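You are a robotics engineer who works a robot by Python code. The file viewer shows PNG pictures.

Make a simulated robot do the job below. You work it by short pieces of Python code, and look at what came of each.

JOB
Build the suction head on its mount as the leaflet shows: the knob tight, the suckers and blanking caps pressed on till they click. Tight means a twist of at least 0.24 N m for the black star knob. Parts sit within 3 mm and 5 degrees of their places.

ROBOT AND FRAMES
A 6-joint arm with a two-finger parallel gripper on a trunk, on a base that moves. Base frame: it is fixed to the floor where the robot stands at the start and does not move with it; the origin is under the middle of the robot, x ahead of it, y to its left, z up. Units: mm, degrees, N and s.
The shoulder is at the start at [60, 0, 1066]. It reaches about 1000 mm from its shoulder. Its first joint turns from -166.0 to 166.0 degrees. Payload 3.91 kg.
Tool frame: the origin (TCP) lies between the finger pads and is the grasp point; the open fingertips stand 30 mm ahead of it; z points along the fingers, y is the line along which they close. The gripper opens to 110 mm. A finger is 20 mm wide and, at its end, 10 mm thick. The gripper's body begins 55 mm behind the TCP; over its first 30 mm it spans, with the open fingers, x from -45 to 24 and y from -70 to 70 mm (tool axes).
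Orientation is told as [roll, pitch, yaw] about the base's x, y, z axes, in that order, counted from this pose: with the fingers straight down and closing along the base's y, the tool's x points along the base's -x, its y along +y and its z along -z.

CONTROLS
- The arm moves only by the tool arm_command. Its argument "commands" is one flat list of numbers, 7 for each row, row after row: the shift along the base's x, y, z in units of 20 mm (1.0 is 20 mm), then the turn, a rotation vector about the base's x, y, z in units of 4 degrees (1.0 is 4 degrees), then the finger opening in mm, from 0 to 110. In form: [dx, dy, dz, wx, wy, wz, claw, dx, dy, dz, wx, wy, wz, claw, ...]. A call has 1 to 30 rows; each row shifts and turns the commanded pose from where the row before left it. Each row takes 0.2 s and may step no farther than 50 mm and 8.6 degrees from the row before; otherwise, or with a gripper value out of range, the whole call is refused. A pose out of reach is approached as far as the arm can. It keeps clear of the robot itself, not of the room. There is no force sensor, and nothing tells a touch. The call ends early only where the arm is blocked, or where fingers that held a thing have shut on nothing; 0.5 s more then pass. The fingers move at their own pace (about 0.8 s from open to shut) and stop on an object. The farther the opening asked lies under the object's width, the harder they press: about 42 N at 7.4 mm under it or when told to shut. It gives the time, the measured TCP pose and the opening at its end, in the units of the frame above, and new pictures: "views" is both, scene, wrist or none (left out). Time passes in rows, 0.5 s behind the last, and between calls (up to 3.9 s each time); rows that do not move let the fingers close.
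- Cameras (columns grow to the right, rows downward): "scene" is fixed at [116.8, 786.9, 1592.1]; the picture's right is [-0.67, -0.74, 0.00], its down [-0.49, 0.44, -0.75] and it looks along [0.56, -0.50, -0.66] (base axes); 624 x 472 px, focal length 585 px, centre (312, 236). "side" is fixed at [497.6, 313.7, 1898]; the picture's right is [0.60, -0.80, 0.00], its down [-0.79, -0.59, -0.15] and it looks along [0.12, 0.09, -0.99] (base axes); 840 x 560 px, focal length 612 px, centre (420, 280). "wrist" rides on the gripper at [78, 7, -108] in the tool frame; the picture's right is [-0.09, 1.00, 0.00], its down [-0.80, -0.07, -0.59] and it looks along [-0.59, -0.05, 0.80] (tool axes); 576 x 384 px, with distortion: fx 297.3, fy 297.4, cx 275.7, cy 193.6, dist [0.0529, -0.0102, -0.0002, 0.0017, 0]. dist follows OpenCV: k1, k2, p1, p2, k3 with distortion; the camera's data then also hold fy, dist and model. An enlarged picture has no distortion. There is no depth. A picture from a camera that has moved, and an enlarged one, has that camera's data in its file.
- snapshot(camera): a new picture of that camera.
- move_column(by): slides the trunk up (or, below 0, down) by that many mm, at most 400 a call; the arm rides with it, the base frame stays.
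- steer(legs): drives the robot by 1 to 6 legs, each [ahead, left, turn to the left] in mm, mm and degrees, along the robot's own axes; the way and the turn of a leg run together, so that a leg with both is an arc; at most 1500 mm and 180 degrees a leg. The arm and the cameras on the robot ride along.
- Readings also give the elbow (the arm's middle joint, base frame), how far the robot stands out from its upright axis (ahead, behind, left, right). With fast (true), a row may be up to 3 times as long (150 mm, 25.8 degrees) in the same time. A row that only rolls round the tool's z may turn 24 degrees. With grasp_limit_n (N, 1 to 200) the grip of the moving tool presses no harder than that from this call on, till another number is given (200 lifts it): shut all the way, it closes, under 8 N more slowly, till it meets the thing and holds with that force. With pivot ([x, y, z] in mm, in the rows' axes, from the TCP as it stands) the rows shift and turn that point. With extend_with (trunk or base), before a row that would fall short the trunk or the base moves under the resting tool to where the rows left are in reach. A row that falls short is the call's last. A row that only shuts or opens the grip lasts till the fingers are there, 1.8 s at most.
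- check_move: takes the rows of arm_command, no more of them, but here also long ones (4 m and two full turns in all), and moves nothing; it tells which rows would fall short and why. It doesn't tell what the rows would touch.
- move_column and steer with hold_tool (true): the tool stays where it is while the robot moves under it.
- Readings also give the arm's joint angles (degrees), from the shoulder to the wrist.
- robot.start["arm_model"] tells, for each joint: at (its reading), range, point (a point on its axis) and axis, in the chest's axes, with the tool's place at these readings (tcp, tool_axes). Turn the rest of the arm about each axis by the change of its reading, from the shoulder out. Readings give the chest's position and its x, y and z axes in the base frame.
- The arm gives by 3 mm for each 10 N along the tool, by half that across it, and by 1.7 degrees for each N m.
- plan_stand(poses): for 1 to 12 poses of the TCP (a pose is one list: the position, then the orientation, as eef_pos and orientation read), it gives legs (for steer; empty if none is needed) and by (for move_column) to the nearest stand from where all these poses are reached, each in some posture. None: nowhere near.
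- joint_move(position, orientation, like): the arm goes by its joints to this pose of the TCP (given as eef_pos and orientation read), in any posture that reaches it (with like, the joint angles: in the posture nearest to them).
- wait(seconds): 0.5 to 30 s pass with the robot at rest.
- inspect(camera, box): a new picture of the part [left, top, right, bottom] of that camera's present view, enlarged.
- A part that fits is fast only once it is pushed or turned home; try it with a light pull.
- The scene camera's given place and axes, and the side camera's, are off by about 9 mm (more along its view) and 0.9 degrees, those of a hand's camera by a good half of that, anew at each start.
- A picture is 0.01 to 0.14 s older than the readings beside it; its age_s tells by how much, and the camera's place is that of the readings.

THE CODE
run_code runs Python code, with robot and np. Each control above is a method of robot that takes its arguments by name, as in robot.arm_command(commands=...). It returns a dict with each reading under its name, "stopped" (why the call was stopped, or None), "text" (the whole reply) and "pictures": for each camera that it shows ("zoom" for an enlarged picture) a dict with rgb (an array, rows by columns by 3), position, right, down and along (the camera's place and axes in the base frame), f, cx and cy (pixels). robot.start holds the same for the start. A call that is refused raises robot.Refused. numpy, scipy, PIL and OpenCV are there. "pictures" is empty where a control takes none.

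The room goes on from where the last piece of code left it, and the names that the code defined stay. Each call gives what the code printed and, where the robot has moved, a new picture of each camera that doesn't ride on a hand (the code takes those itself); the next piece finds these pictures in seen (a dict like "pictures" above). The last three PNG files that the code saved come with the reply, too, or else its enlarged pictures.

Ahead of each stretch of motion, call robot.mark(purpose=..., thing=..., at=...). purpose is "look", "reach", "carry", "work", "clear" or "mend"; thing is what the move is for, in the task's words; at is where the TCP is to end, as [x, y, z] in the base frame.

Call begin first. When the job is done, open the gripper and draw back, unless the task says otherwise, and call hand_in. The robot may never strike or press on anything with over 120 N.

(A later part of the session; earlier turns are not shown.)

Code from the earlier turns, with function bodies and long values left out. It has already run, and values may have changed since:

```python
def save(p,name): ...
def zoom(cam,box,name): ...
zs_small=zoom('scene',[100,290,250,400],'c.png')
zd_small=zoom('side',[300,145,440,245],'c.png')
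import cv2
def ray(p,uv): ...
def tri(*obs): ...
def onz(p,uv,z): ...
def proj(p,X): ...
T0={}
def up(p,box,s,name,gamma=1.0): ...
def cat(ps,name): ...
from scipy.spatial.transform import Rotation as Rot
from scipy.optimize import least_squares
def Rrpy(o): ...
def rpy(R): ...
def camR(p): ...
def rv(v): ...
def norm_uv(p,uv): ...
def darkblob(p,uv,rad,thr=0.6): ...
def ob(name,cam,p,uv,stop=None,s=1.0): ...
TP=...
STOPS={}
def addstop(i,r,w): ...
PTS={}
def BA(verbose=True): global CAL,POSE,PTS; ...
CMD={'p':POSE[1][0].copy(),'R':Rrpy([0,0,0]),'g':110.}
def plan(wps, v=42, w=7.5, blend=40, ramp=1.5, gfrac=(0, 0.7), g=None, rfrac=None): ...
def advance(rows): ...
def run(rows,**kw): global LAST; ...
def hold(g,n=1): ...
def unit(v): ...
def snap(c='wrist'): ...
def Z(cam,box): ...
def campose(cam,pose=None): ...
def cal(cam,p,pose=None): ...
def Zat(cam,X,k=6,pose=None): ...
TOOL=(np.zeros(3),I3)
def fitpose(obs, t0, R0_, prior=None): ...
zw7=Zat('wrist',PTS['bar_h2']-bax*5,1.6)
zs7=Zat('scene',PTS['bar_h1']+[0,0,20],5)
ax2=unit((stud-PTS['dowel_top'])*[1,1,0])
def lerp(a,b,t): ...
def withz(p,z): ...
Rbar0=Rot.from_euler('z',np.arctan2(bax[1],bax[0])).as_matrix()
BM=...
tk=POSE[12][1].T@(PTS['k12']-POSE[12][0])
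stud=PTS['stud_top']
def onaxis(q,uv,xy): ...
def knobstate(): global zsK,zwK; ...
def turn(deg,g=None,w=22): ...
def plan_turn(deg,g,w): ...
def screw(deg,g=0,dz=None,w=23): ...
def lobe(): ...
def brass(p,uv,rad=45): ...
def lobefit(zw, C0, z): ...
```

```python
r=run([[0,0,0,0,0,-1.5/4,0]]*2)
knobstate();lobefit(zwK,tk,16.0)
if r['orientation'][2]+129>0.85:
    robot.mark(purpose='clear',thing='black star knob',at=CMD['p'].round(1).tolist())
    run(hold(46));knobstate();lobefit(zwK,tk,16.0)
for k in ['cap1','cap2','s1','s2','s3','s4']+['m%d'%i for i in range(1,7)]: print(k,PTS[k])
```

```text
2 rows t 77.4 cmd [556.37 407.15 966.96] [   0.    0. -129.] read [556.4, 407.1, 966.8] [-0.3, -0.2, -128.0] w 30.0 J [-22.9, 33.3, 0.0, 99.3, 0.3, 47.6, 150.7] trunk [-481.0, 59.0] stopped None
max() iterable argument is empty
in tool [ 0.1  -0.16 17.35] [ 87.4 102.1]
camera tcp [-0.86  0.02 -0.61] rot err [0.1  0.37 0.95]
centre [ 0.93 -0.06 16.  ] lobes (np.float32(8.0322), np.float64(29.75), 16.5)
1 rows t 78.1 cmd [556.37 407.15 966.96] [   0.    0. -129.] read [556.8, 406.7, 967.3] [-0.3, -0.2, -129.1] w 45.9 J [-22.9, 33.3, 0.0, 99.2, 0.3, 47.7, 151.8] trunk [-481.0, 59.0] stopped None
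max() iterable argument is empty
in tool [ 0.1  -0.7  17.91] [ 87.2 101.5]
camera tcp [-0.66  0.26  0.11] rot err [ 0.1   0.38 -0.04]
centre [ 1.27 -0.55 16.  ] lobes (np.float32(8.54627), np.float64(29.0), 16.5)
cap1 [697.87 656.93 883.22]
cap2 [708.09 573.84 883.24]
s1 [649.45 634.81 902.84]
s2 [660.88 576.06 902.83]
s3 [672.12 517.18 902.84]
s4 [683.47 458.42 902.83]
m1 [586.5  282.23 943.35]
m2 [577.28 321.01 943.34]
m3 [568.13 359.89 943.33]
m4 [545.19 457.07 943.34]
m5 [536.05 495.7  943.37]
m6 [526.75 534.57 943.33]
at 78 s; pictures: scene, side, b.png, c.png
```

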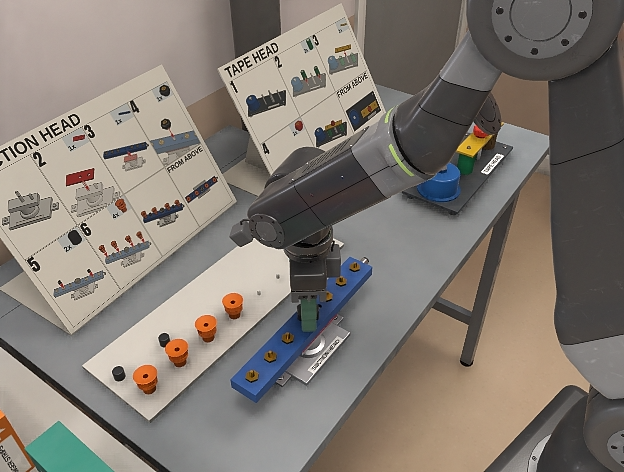

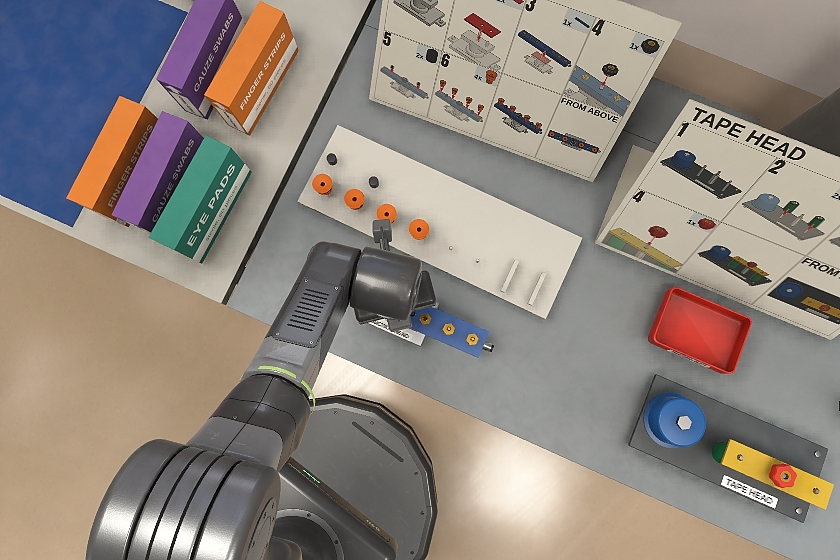

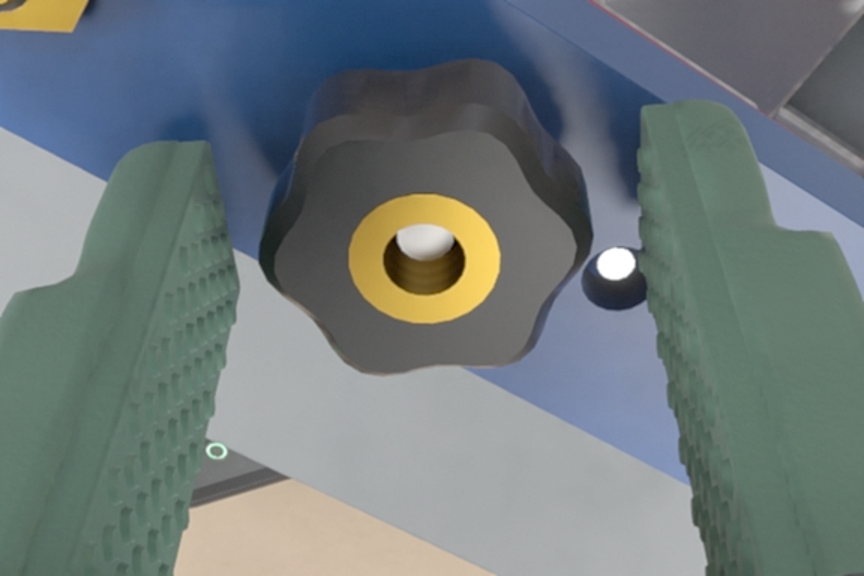

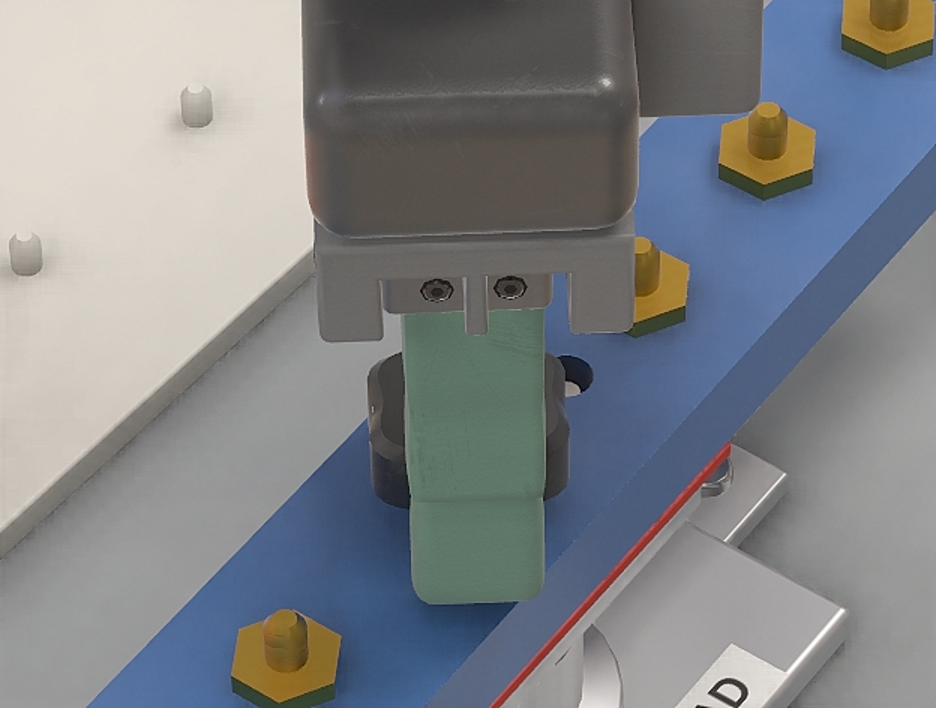

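```python
OFFB=np.array([.1,.6,-.3]);OFFM=np.array([.2,.8,.2])
def pick(name,thing,yaw,tz,opening,lift,over=55,gf=.4,force=200):
    Rq=Rrpy([0,0,yaw]);pq=PTS[name]+[0,0,tz]-OFFB;p0=CMD['p'].copy()
    robot.mark(purpose='reach',thing=thing,at=pq.round(1).tolist())
    top=max(pq[2]+over,p0[2]+lift-12)
    rows=plan([(p0+[0,0,lift],None),(withz(pq,top),Rq),(pq,Rq)],v=36,w=8.3,blend=[16,min(40,top-pq[2]-38)],g=opening,gfrac=(gf,1),ramp=2.2)
    return run(np.vstack([rows,hold(0)]),grasp_limit_n=force)
def views(Xs,ks=5,box=(126,96,414,288),gam=.7):
    w=snap();zw=Z('wrist',box);up(zw,(0,0,576,384),2,'b.png',gam)
    zs=Zat('scene',Xs,ks);up(zs,(0,0,624,472),2,'c.png',gam);return w,zw,zs
R20=pick('cap2','blanking cap',-42,19.5,28,45)
w20,zw20,zs20=views(PTS['cap2']+[0,0,35])
zdA=Zat('side',stud+ax2*80,6);zdB=Zat('side',stud-ax2*80,6);cat([zdA,zdB],'a.png')
```

```text
18 rows t 82.6 cmd [707.99 573.24 903.04] [  0.   0. -42.] read [707.0, 574.6, 902.3] [-0.1, -0.1, -41.9] w 15.6 J [-31.6, 58.4, 0.0, 61.9, -0.1, 59.6, 73.6] trunk [-481.0, 59.0] stopped None
at 83 s; pictures: scene, side, b.png, c.png, a.png
```

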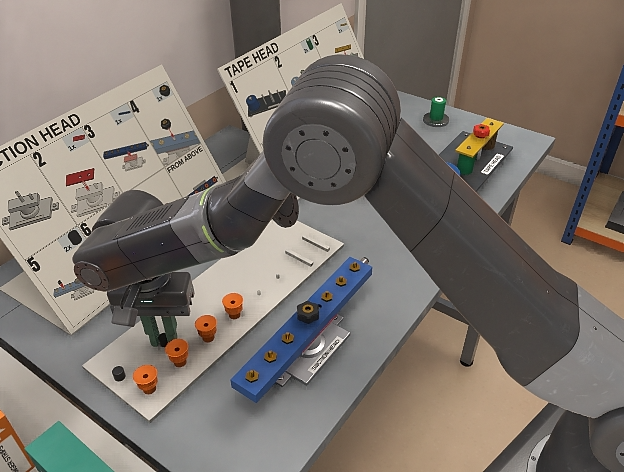

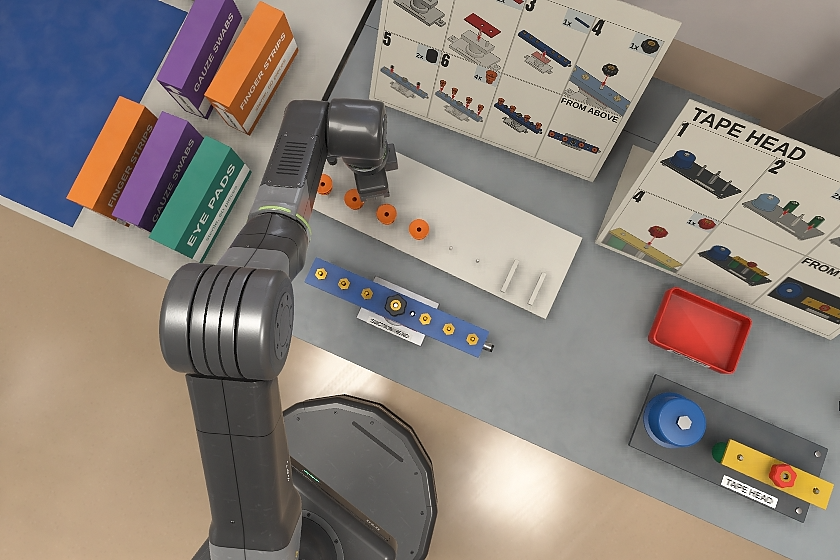

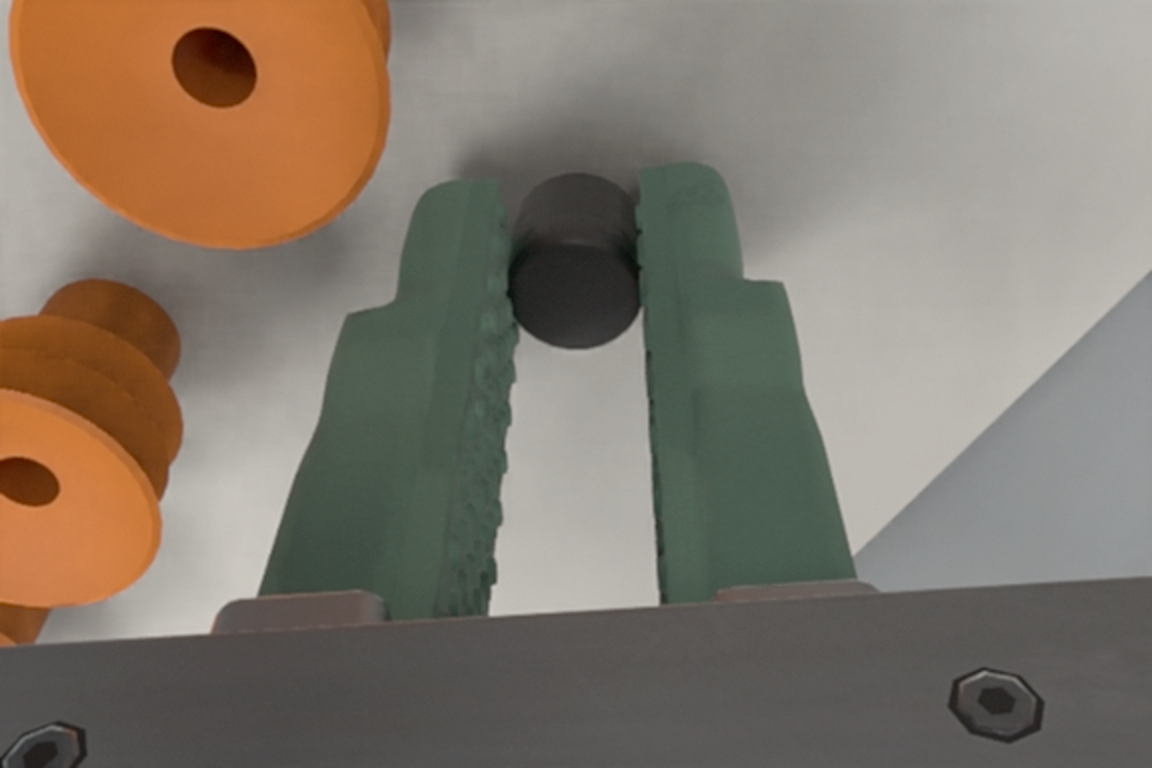

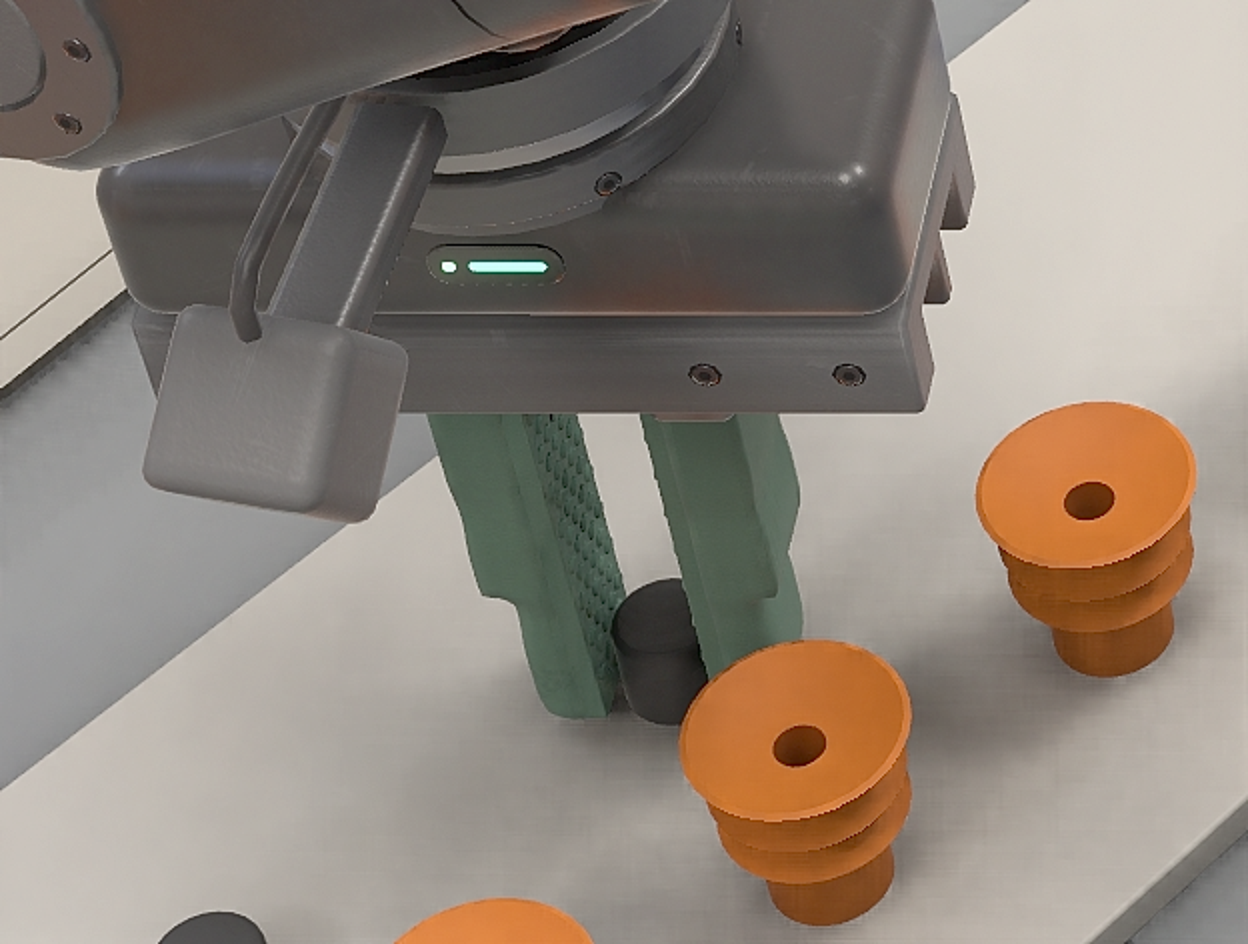

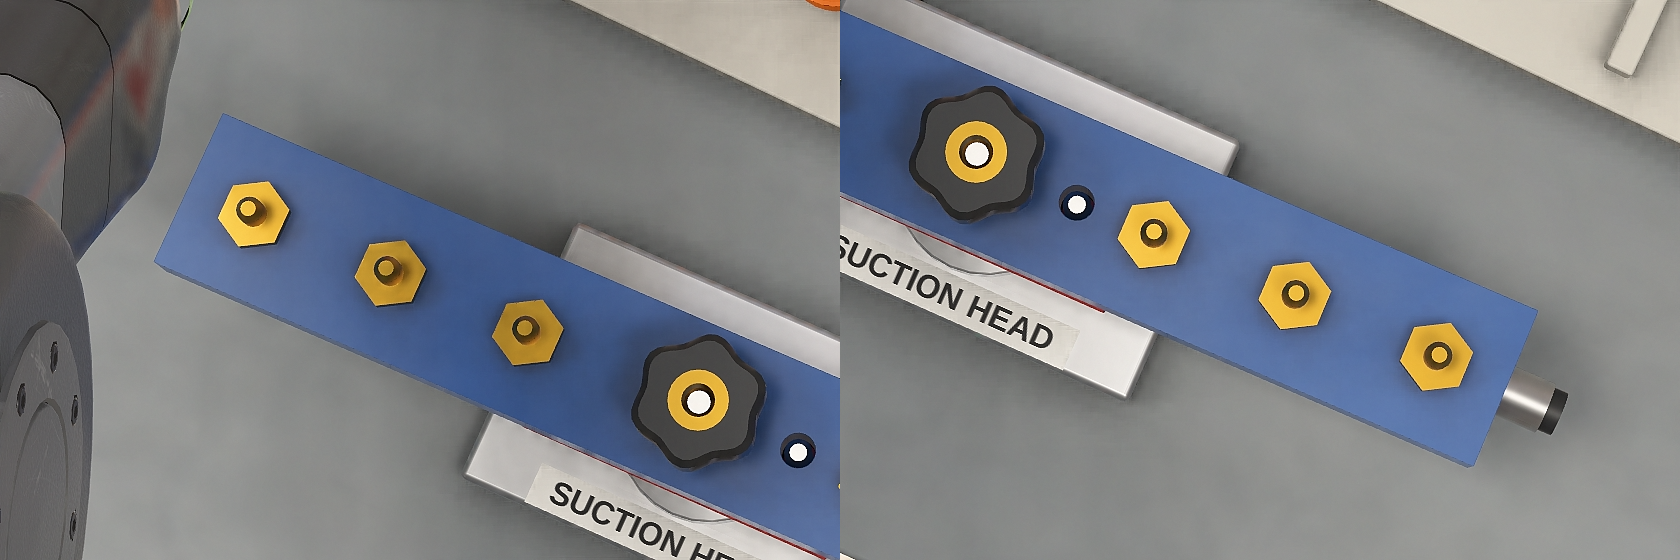

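```python
for k,a,b in [('sh1',(189.5,365),(155,220)),('sh2',(320.5,254),(333.5,303.5)),('sh3',(441,152),(513.5,388)),('sh4',(553,58),(694.5,473.5))]:
    T0[k]=PTS['s'+k[2]];ob(k,'scene',zs_small,a);ob(k,'side',zd_small,b)
ob('sh2','scene',zs20,np.array((799.5,746))/2,None,.6);ob('sh3','scene',zs20,np.array((1089,501))/2,None,.6)
addstop(20,R20,w20)
ob('sh2','wrist',zw20,np.array((215,67.5))/2,20,.6);ob('sh3','wrist',zw20,np.array((23,481))/2,20,1.2)
ob('T_s1','scene',zs20,np.array((848.5,375.5))/2,20,.7);ob('T_s2','scene',zs20,np.array((705,375.5))/2,20,.7)
BA(False);print(POSE[20][0]-CMD['p'],rpy(POSE[20][1]))
tc=POSE[20][1].T@(PTS['cap2']-POSE[20][0]);print(tc,PTS['cap2'],PTS['bar_c2b'],PTS['sh2'],PTS['s2'])
def capin(zw,far,near,z,H=15.2):
    q=cal('wrist',zw,TOOL);f_=onz(q,np.array(far)/2,z+1.5);n_=onz(q,np.array(near)/2,z+H);print('far',f_,'near',n_,'dia',n_[0]-f_[0])
    return np.array([(f_[0]+n_[0])/2,0,z])
tc=capin(zw20,(577,349),(579,173),tc[2]);print(tc,onz(cal('wrist',zw20,TOOL),np.array((575.5,293))/2,tc[2]+1.2))
```

```text
stop 20 [707.0, 574.6, 902.3] [708.63 575.14 903.71] [-0.1, -0.1, -41.9] [ -0.12  -0.04 -41.93]
rms 0.3800431861563509 cal [-6.3  -1.75 -3.93 -0.07 -0.87  0.77  0.42 -1.61 -7.83  0.15  0.27 -0.12 -3.9   1.83  4.73 -0.14  0.27 -0.23] [ 0.1   1.09 -0.12]
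 stop 0 [-0.21  0.29 -0.67  0.03  0.02  0.02]
 stop 1 [ 0.3   0.52 -0.35  0.05 -0.03 -0.02]
 stop 2 [-0.53  0.34  0.45 -0.04 -0.02  0.05]
 stop 3 [ 0.45 -0.66  0.91  0.02 -0.01  0.02]
 stop 4 [ 0.26 -0.55  0.32 -0.05  0.01 -0.04]
 stop 5 [-0.34  0.04  0.19  0.    0.09 -0.01]
 stop 6 [-0.33  0.8  -0.11  0.01 -0.    0.01]
 stop 7 [-0.29  0.46 -0.33 -0.05  0.03  0.04]
 stop 9 [-0.3  -0.14  0.45 -0.01  0.05 -0.04]
 stop 10 [ 0.3  -1.07  0.15 -0.01  0.    0.01]
 stop 11 [ 0.52 -0.22 -0.    0.04 -0.01  0.01]
 stop 12 [ 0.37  0.37 -0.67  0.05 -0.06 -0.  ]
 stop 20 [-0.12 -0.26 -0.19 -0.   -0.01  0.02]
[-0.3   1.38 -0.23] [ -0.11  -0.08 -41.9 ]
[-0.77 -0.23 19.56] [708.11 573.88 883.25] [729.   519.37 867.95] [660.99 576.07 898.6 ] [660.9  576.11 902.85]
far [-10.04  -0.85  21.06] near [ 7.43  0.89 34.76] dia 17.46692206240199
[-1.31  0.   19.56] [-1.64 -0.22 20.76]
at 83 s; pictures: none, as the robot has not moved
```

```python
def carry(m,thing,t,H,yaw,clear=5,over=24,lift=None):
    Rq=Rrpy([0,0,yaw]);pq=PTS[m]+[0,0,H+clear]-Rq@t-OFFM;p0=CMD['p'].copy()
    robot.mark(purpose='carry',thing=thing,at=pq.round(1).tolist())
    return run(plan([(withz(p0,pq[2]+over-14 if lift is None else p0[2]+lift),None),(pq+[0,0,over],Rq),(pq,Rq)],v=38,w=8.3,blend=[45,18]))
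tc=np.array([-1.0,0,19.56])
R21=carry('m2','blanking cap',tc,15.2,-42)
w21,zw21,zs21=views(PTS['m2']+[0,0,40])
```

```text
12 rows t 85.4 cmd [576.34 320.9  982.91] [  0.   0. -42.] read [575.4, 320.1, 982.3] [-0.1, -0.1, -41.9] w 15.6 J [-11.1, 32.2, 0.0, 97.6, -0.1, 50.2, 53.1] trunk [-481.0, 59.0] stopped None
at 85 s; pictures: scene, side, b.png, c.png
```

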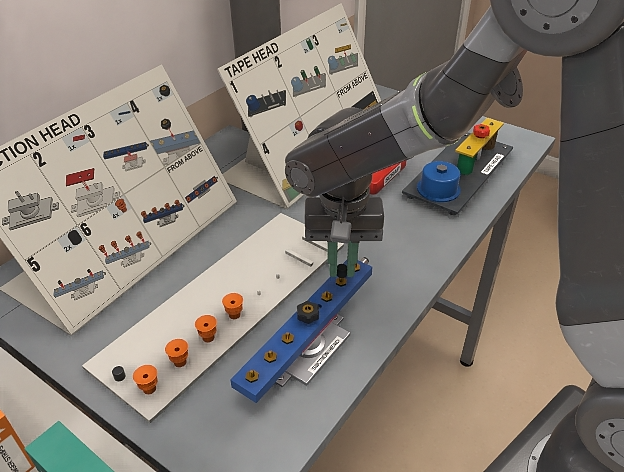

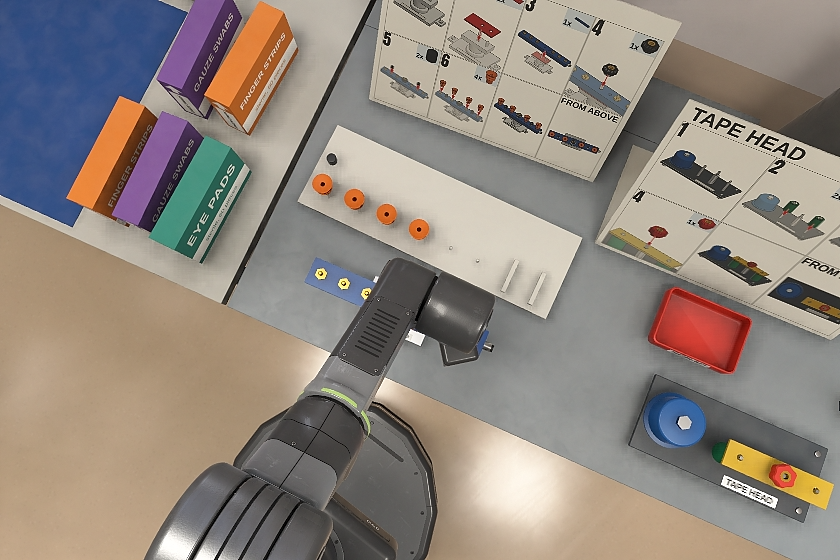

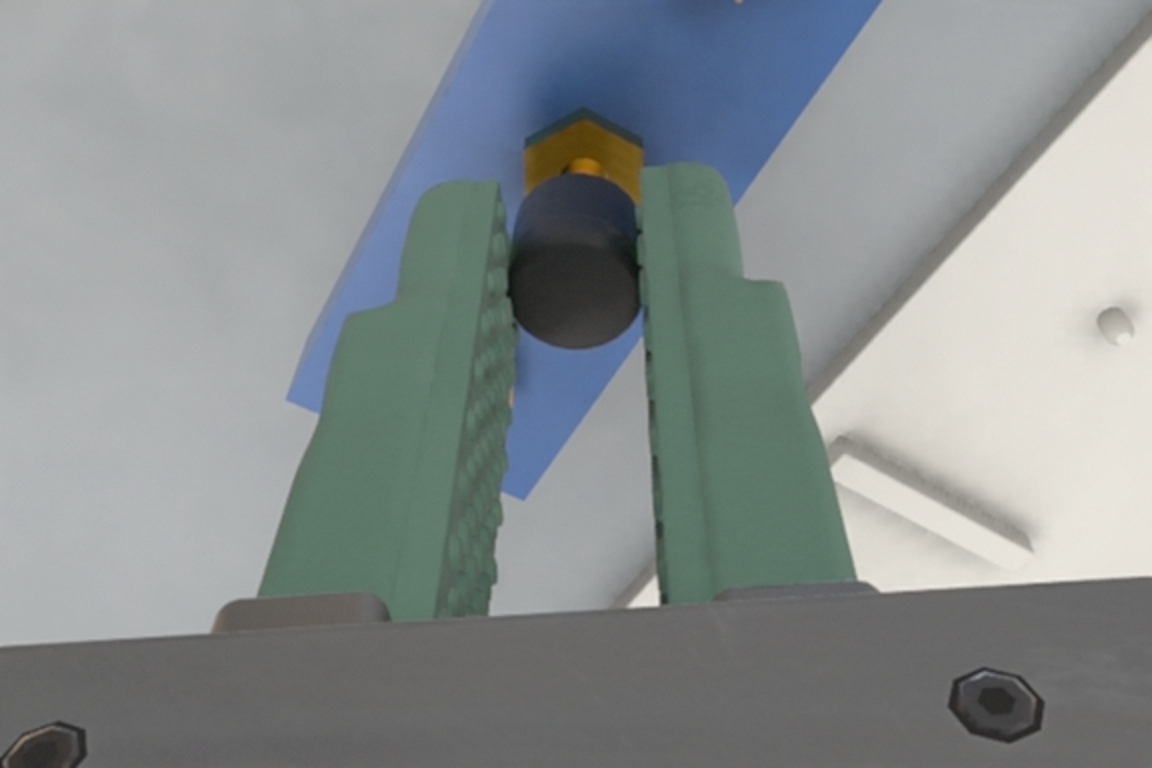

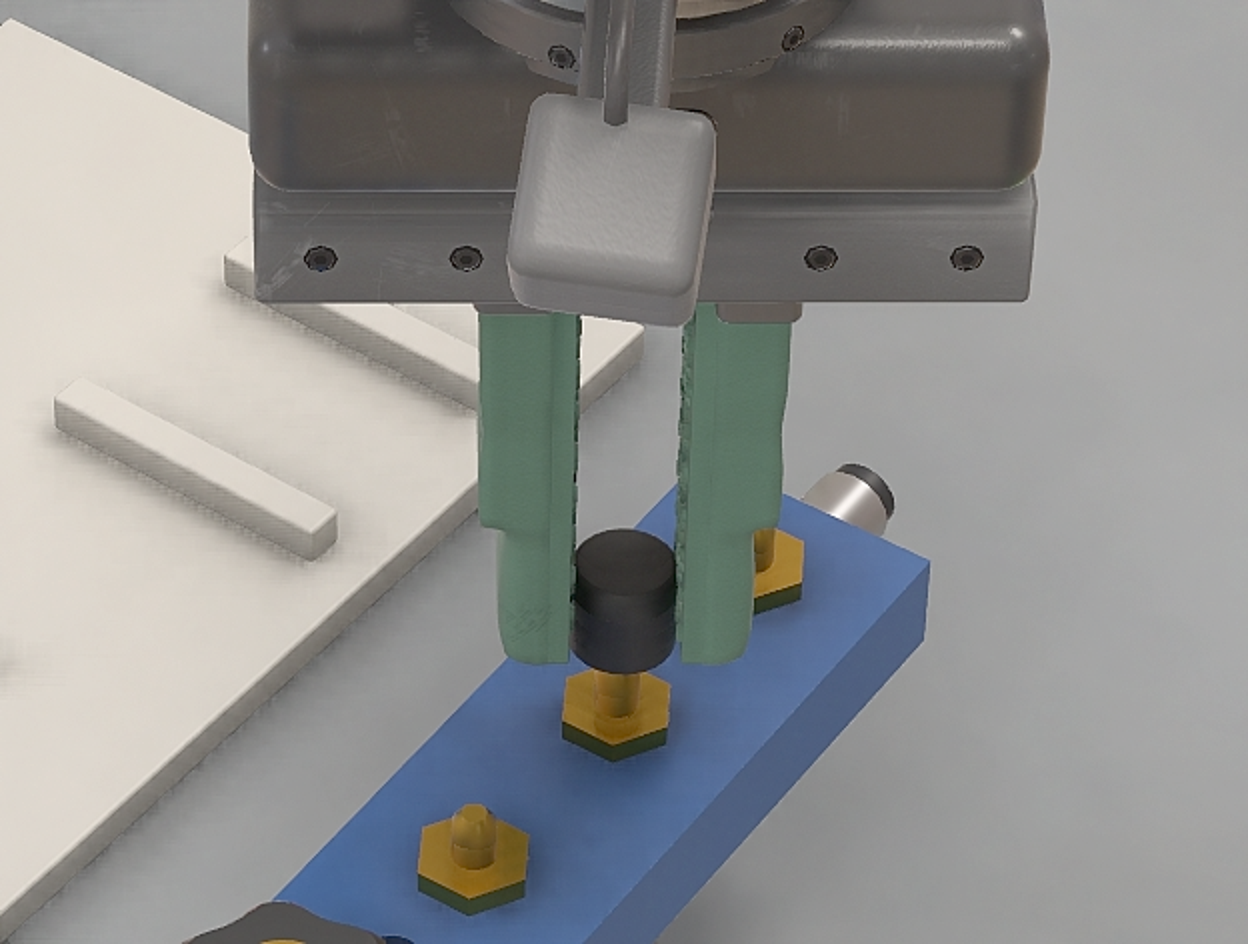

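```python
# hex size from earlier pictures
qa,qb=cal('wrist',zw7,POSE[7]),cal('scene',zs7)
for a,b in [((465,181),(472,723)),((498,97),(415,731)),((585,90),(377,703))]:
    X,e=tri((qa,np.array(a)/2),(qb,np.array(b)/2));print(Rbar0.T@(X-PTS['nip3']),e)
mdir=unit(PTS['m1']-PTS['m6']);RM=Rot.from_euler('z',np.arctan2(mdir[1],mdir[0])).as_matrix();TM=np.mean([PTS['m%d'%i] for i in range(1,7)],0)-[0,0,13]
MOD={}
for i in range(1,7):
    MOD['m%d'%i]=PTS['m%d'%i]
    for k in range(6):
        a=np.radians(30+60*k);v=RM@[10*np.cos(a),10*np.sin(a),0]
        MOD[f'm{i}h{k}']=PTS['m%d'%i]+v-[0,0,9];MOD[f'm{i}l{k}']=PTS['m%d'%i]+v-[0,0,13]
for k in range(1,5): MOD['c%d'%k]=TM+RM@BM['bar_c%d'%k]
for k in ['sh1','sh2','sh3','sh4','dowel_top']: MOD[k]=PTS[k]
MOD['knobtop']=PTS['stud_top']+[0,0,5]
def toolpose(r,w,zw,wpts,zs,spts,guess=None,s=2):
    addstop('x',r,w);t0,R_=STOPS.pop('x');tg_=CMD['p']+OFFM if guess is None else guess
    q=cal('wrist',zw,(tg_,R_));qs=cal('scene',zs);ow=[];os_=[]
    for a in wpts:
        kind=a[2] if len(a)>2 else ''
        uv=np.array(a[:2])/s;k=min([k for k in MOD if kind in k],key=lambda k:np.linalg.norm(proj(q,MOD[k])-uv));ow.append((k,uv))
    for a in spts:
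        uv=np.array(a)/s;k=min([k for k in TP if k[2] in 's'],key=lambda k:np.linalg.norm(proj(qs,tg_+R_@PTS[k])-uv));os_.append((k,uv))
    def res(x):
        t,R=tg_+x[:3],rv(x[3:])@R_;q=cal('wrist',zw,(t,R))
        return np.concatenate([(proj(q,MOD[k])-uv)/.6 for k,uv in ow]+[(proj(qs,t+R@PTS[k])-uv)/.6 for k,uv in os_]+[(t-t0)/1.,x[3:]/.08])
    so=least_squares(res,np.zeros(6));t,R=tg_+so.x[:3],rv(so.x[3:])@R_
    print([k for k,_ in ow+os_],np.round(so.fun,1));print('tool-CMD',t-CMD['p'],rpy(R));return t,R
P21=toolpose(R21,w21,zw21,[(583,119,'h'),(523,150,'h'),(644,147,'h'),(584,106,'l'),(286,400,'c'),(524,500,'c')],zs21,[(320.5,258.5),(466.5,258.5),(820.5,258.5),(966.5,258.5)])
print('cap bottom - nipple',P21[0]+P21[1]@(tc+[0,0,15.2])-PTS['m2'])
qs=cal('scene',zs21)
for v in([-8,0,.5],[8,0,15.2],[0,0,0]): print(proj(qs,P21[0]+P21[1]@(tc+v))*2)
```

```text
[ -0.34   9.85 -11.24] [0.0, 0.0]
[ 8.14  4.61 -9.85] [0.06, 0.06]
[ 8.08 -4.81 -8.85] [0.2, 0.2]
stop x [575.4, 320.1, 982.3] [576.08 320.03 983.69] [-0.1, -0.1, -41.9] [ -0.08  -0.01 -41.84]
['m2h3', 'm2h4', 'm2h2', 'm2l3', 'c1', 'c2', 'T_s4', 'T_s3', 'T_s2', 'T_s1'] [-0.1 -2.3 -2.2  0.4  1.6  2.9 -0.7 -1.3  0.6 -0.   1.2  0.2 -0.4  0.5 -0.7  0.4  0.6 -0.3  0.5 -0.5  0.3  1.4  0.6  0.5 -0.3  0.3]
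tool-CMD [-0.31  0.59  0.66] [ -0.05  -0.05 -41.84]
cap bottom - nipple [-0.5  -0.24  5.46]
[622.9  532.46]
[623.79 672.82]
[624.53 565.74]
at 85 s; pictures: none, as the robot has not moved
```

```python
for i in range(1,7):
    for k in range(6):
        a=np.radians(30+60*k);v=RM@[9.55*np.cos(a),9.55*np.sin(a),0]
        MOD[f'm{i}h{k}']=PTS['m%d'%i]+v-[0,0,9];MOD[f'm{i}l{k}']=PTS['m%d'%i]+v-[0,0,13]
def capheight(zs,m):
    # z of the near bottom edge and the far top edge of the black cap, if it is on the nipple's axis
    q=cal('scene',zs);a=np.asarray(zs['rgb']).astype(np.float32).max(2);h=unit((q['position']-PTS[m])*[1,1,0]);out=[]
    for sgn,zz in((1,np.arange(10,-6,-.02)),(-1,np.arange(8,40,.02))):
        L=np.array([proj(q,PTS[m]+[0,0,z-9]+sgn*8*h) for z in zz]).astype(np.float32)-.5
        v=cv2.remap(a,L[None,:,0],L[None,:,1],cv2.INTER_LINEAR)[0];dv=v[15:]-v[:-15];i=np.argmax(dv>0.6*dv.max());i+=np.argmax(dv[i:i+30]);out.append(round(zz[i+7],2))
    print('cap bottom, top over hex',out)
p0=CMD['p'].copy();c=np.array([.6,.15,0]);zhome=p0[2]-14.3
robot.mark(purpose='work',thing='blanking cap',at=withz(p0+c,zhome).round(1).tolist())
R22=run(plan([(p0+c+[0,0,-2],None),(withz(p0+c,zhome-6),None)],v=4.5,blend=1))
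w22,zw22,zs22=views(PTS['m2']+[0,0,40]);capheight(zs22,'m2')
```

```text
7 rows t 87.0 cmd [576.94 321.05 962.61] [  0.   0. -42.] read [576.5, 321.1, 969.6] [-0.2, -0.2, -41.9] w 15.6 J [-11.2, 33.9, 0.0, 98.0, -0.2, 48.2, 53.3] trunk [-481.0, 59.0] stopped None
cap bottom, top over hex [np.float64(-5.28), np.float64(15.26)]
at 87 s; pictures: scene, side, b.png, c.png
```

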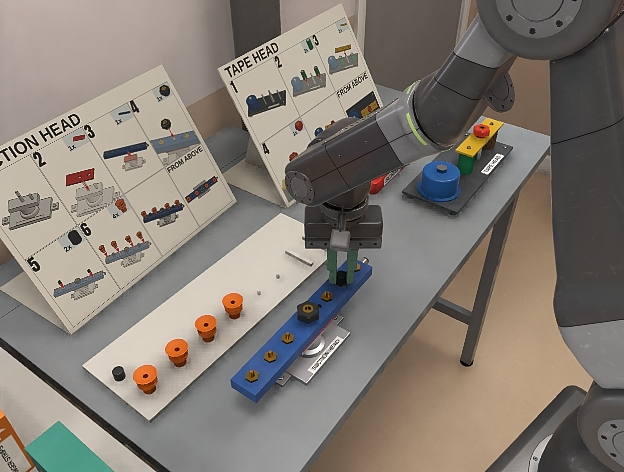

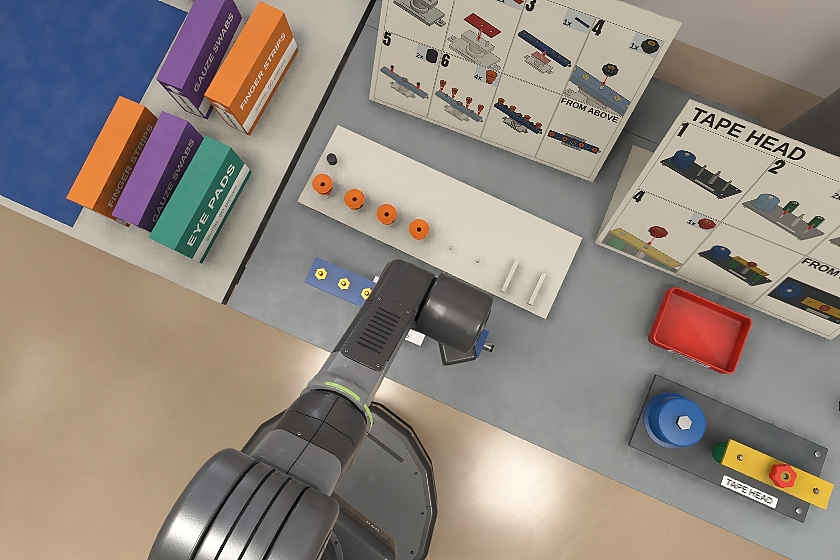

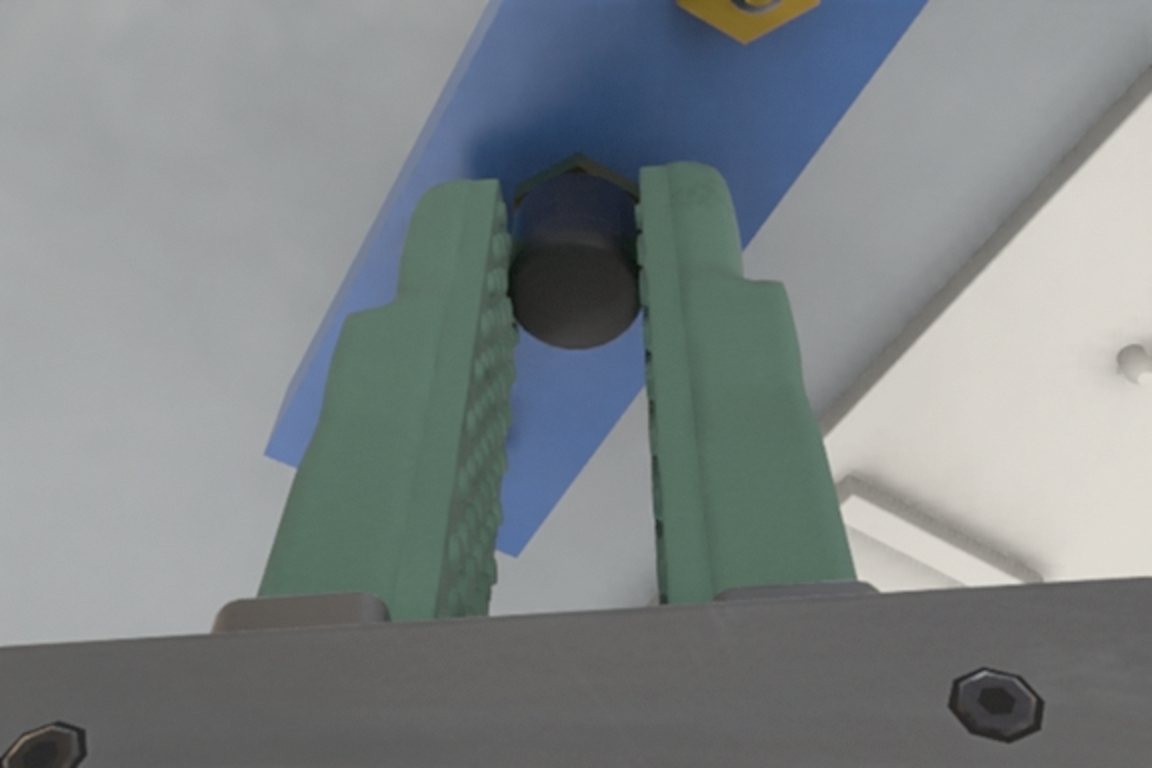

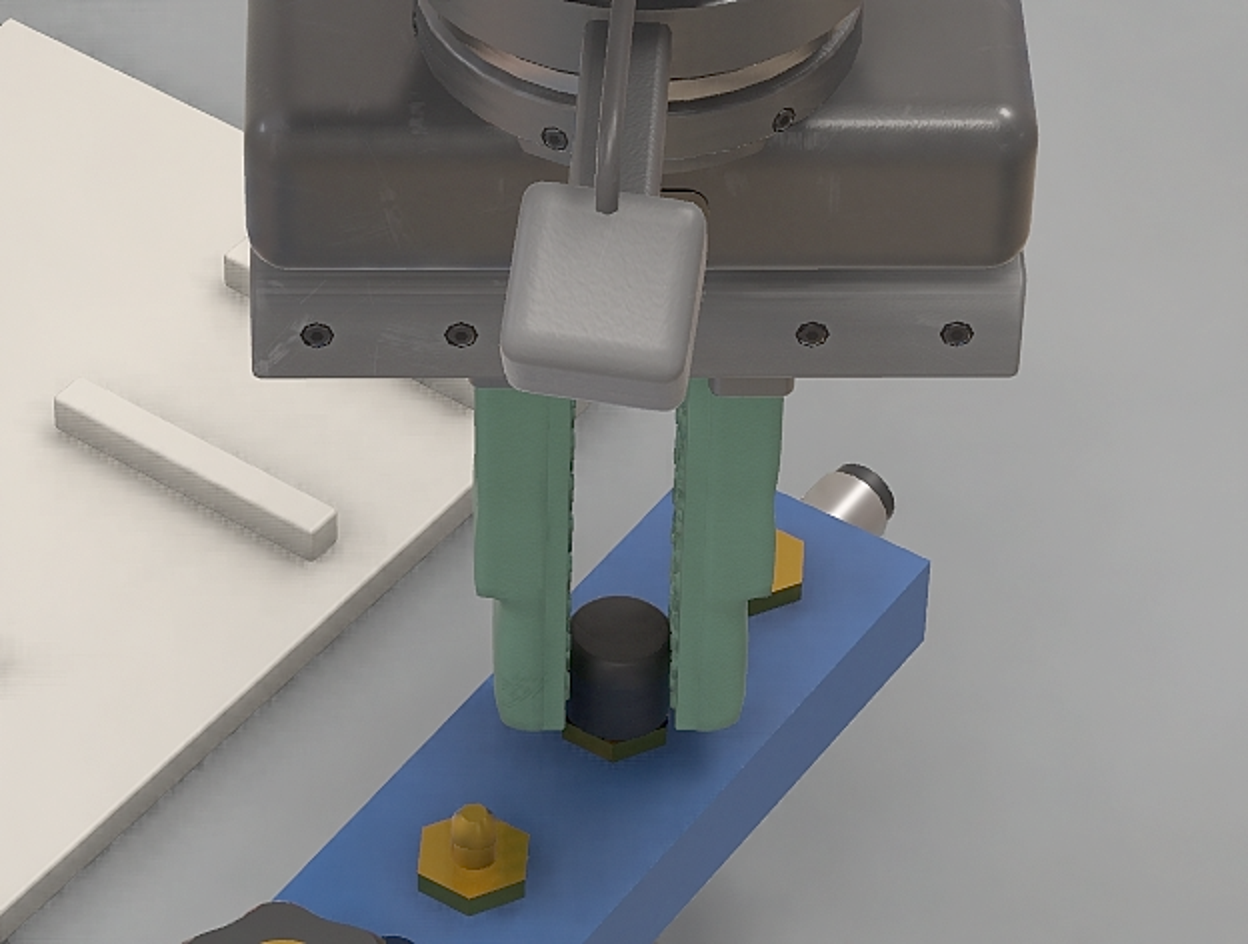

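```python
R23=run(plan([(withz(CMD['p'],zhome+2.0),None)],v=5))
w23,zw23,zs23=views(PTS['m2']+[0,0,40]);capheight(zs23,'m2')
```

```text
4 rows t 87.9 cmd [576.94 321.05 970.61] [  0.   0. -42.] read [576.7, 321.1, 969.6] [-0.3, -0.1, -42.0] w 15.6 J [-11.3, 33.7, 0.0, 98.1, -0.2, 48.4, 53.3] trunk [-481.0, 59.0] stopped None
cap bottom, top over hex [np.float64(-5.28), np.float64(15.32)]
at 88 s; pictures: scene, side, b.png, c.png
```

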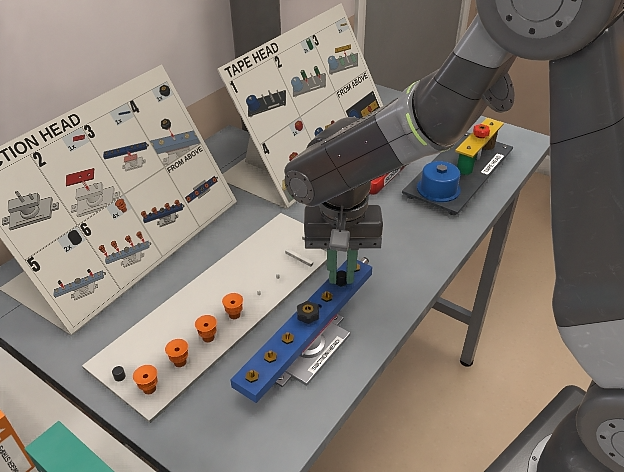

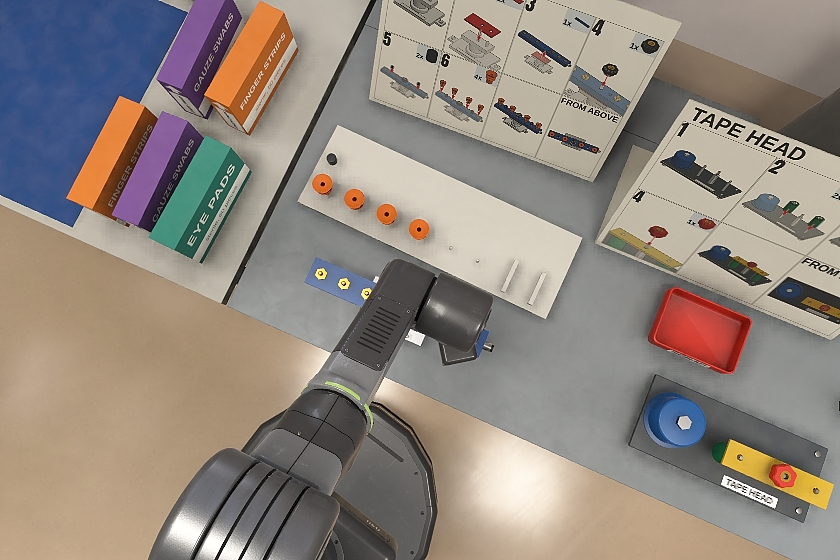

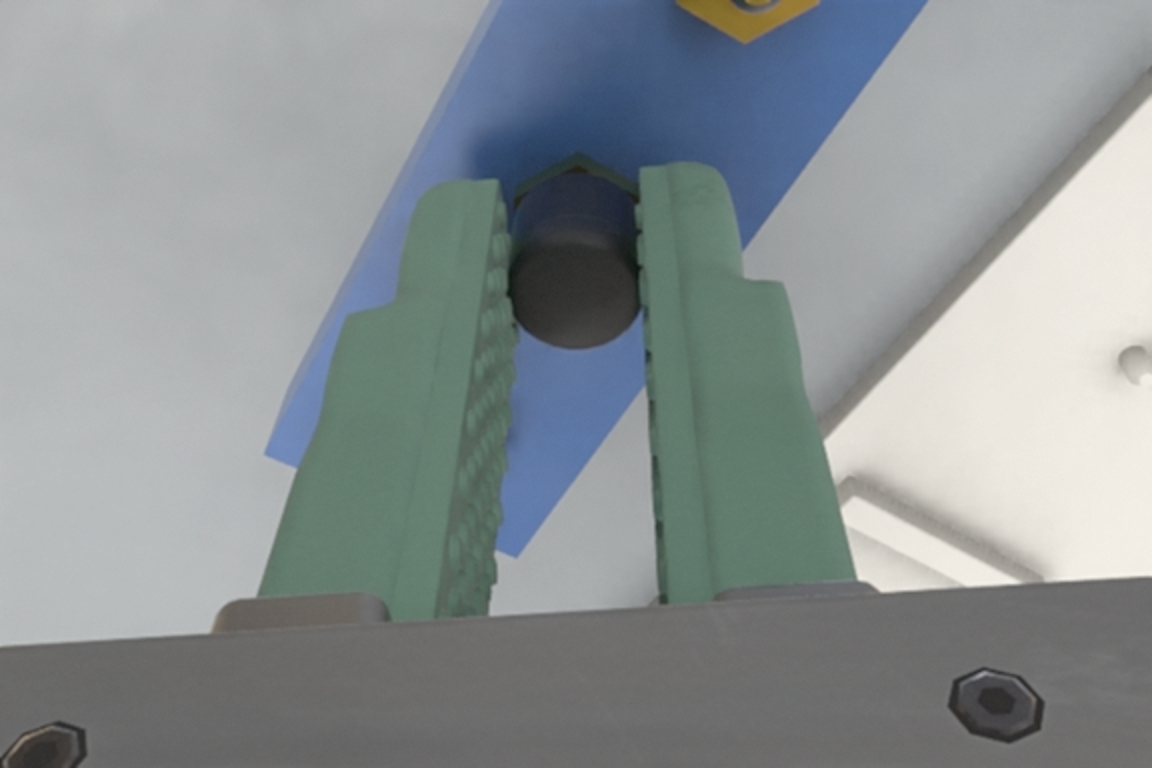

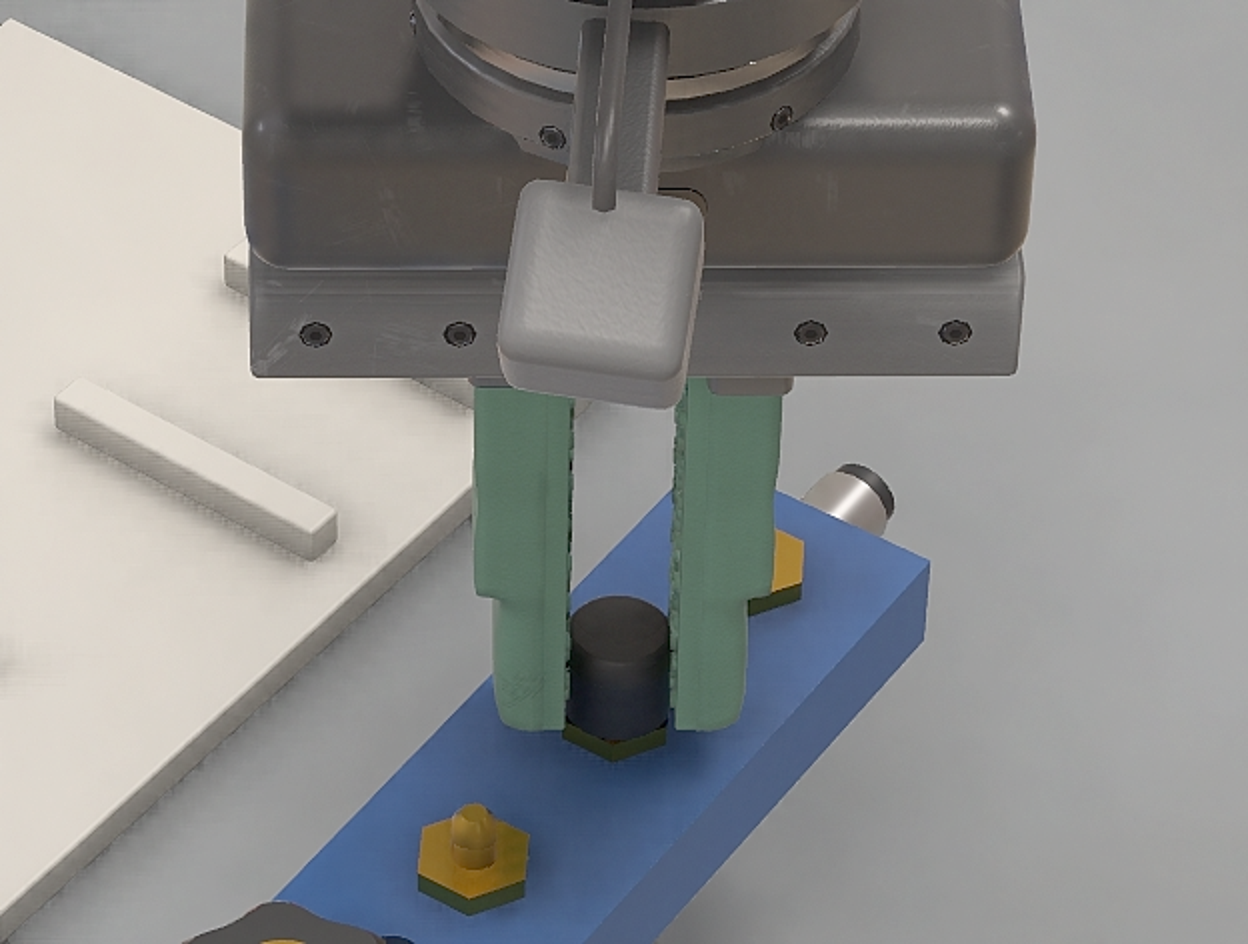

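```python
def shift(za,zb):
    q=cal('scene',za);A=cv2.cvtColor(np.asarray(za['rgb']).astype(np.uint8),cv2.COLOR_RGB2GRAY);B=cv2.cvtColor(np.asarray(zb['rgb']).astype(np.uint8),cv2.COLOR_RGB2GRAY);out=[]
    for k in('T_s1','T_s2','T_s4'):
        X=CMD['p']+CMD['R']@PTS[k];u,v=proj(q,X).astype(int);sc=(proj(q,X+[0,0,1])-proj(q,X))[1]
        if min(u,v)<32 or u>590: continue
        T=A[v-14:v+15,u-14:u+15];M=cv2.matchTemplate(B[v-30:v+31,u-30:u+31],T,cv2.TM_CCOEFF_NORMED);j,i=np.unravel_index(M.argmax(),M.shape)
        dj=(M[j-1,i]-M[j+1,i])/(2*(M[j-1,i]-2*M[j,i]+M[j+1,i])) if 0<j<32 else 0
        out.append(round(float((j-16+dj)/sc),2))
    print('hand rose by',out);return np.median(out)
robot.mark(purpose='clear',thing='blanking cap',at=CMD['p'].round(1).tolist())
R24=run(hold(28))
w24,zw24,zs24=views(PTS['m2']+[0,0,40]);capheight(zs24,'m2');shift(zs23,zs24)
```

```text
1 rows t 88.9 cmd [576.94 321.05 970.61] [  0.   0. -42.] read [577.0, 321.5, 972.6] [-0.1, 0.1, -42.0] w 27.7 J [-11.2, 33.6, 0.0, 97.8, 0.1, 48.6, 53.1] trunk [-481.0, 59.0] stopped None
cap bottom, top over hex [np.float64(-5.28), np.float64(15.26)]
hand rose by [2.36, 2.51, 2.73]
at 89 s; pictures: scene, side, b.png, c.png
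```

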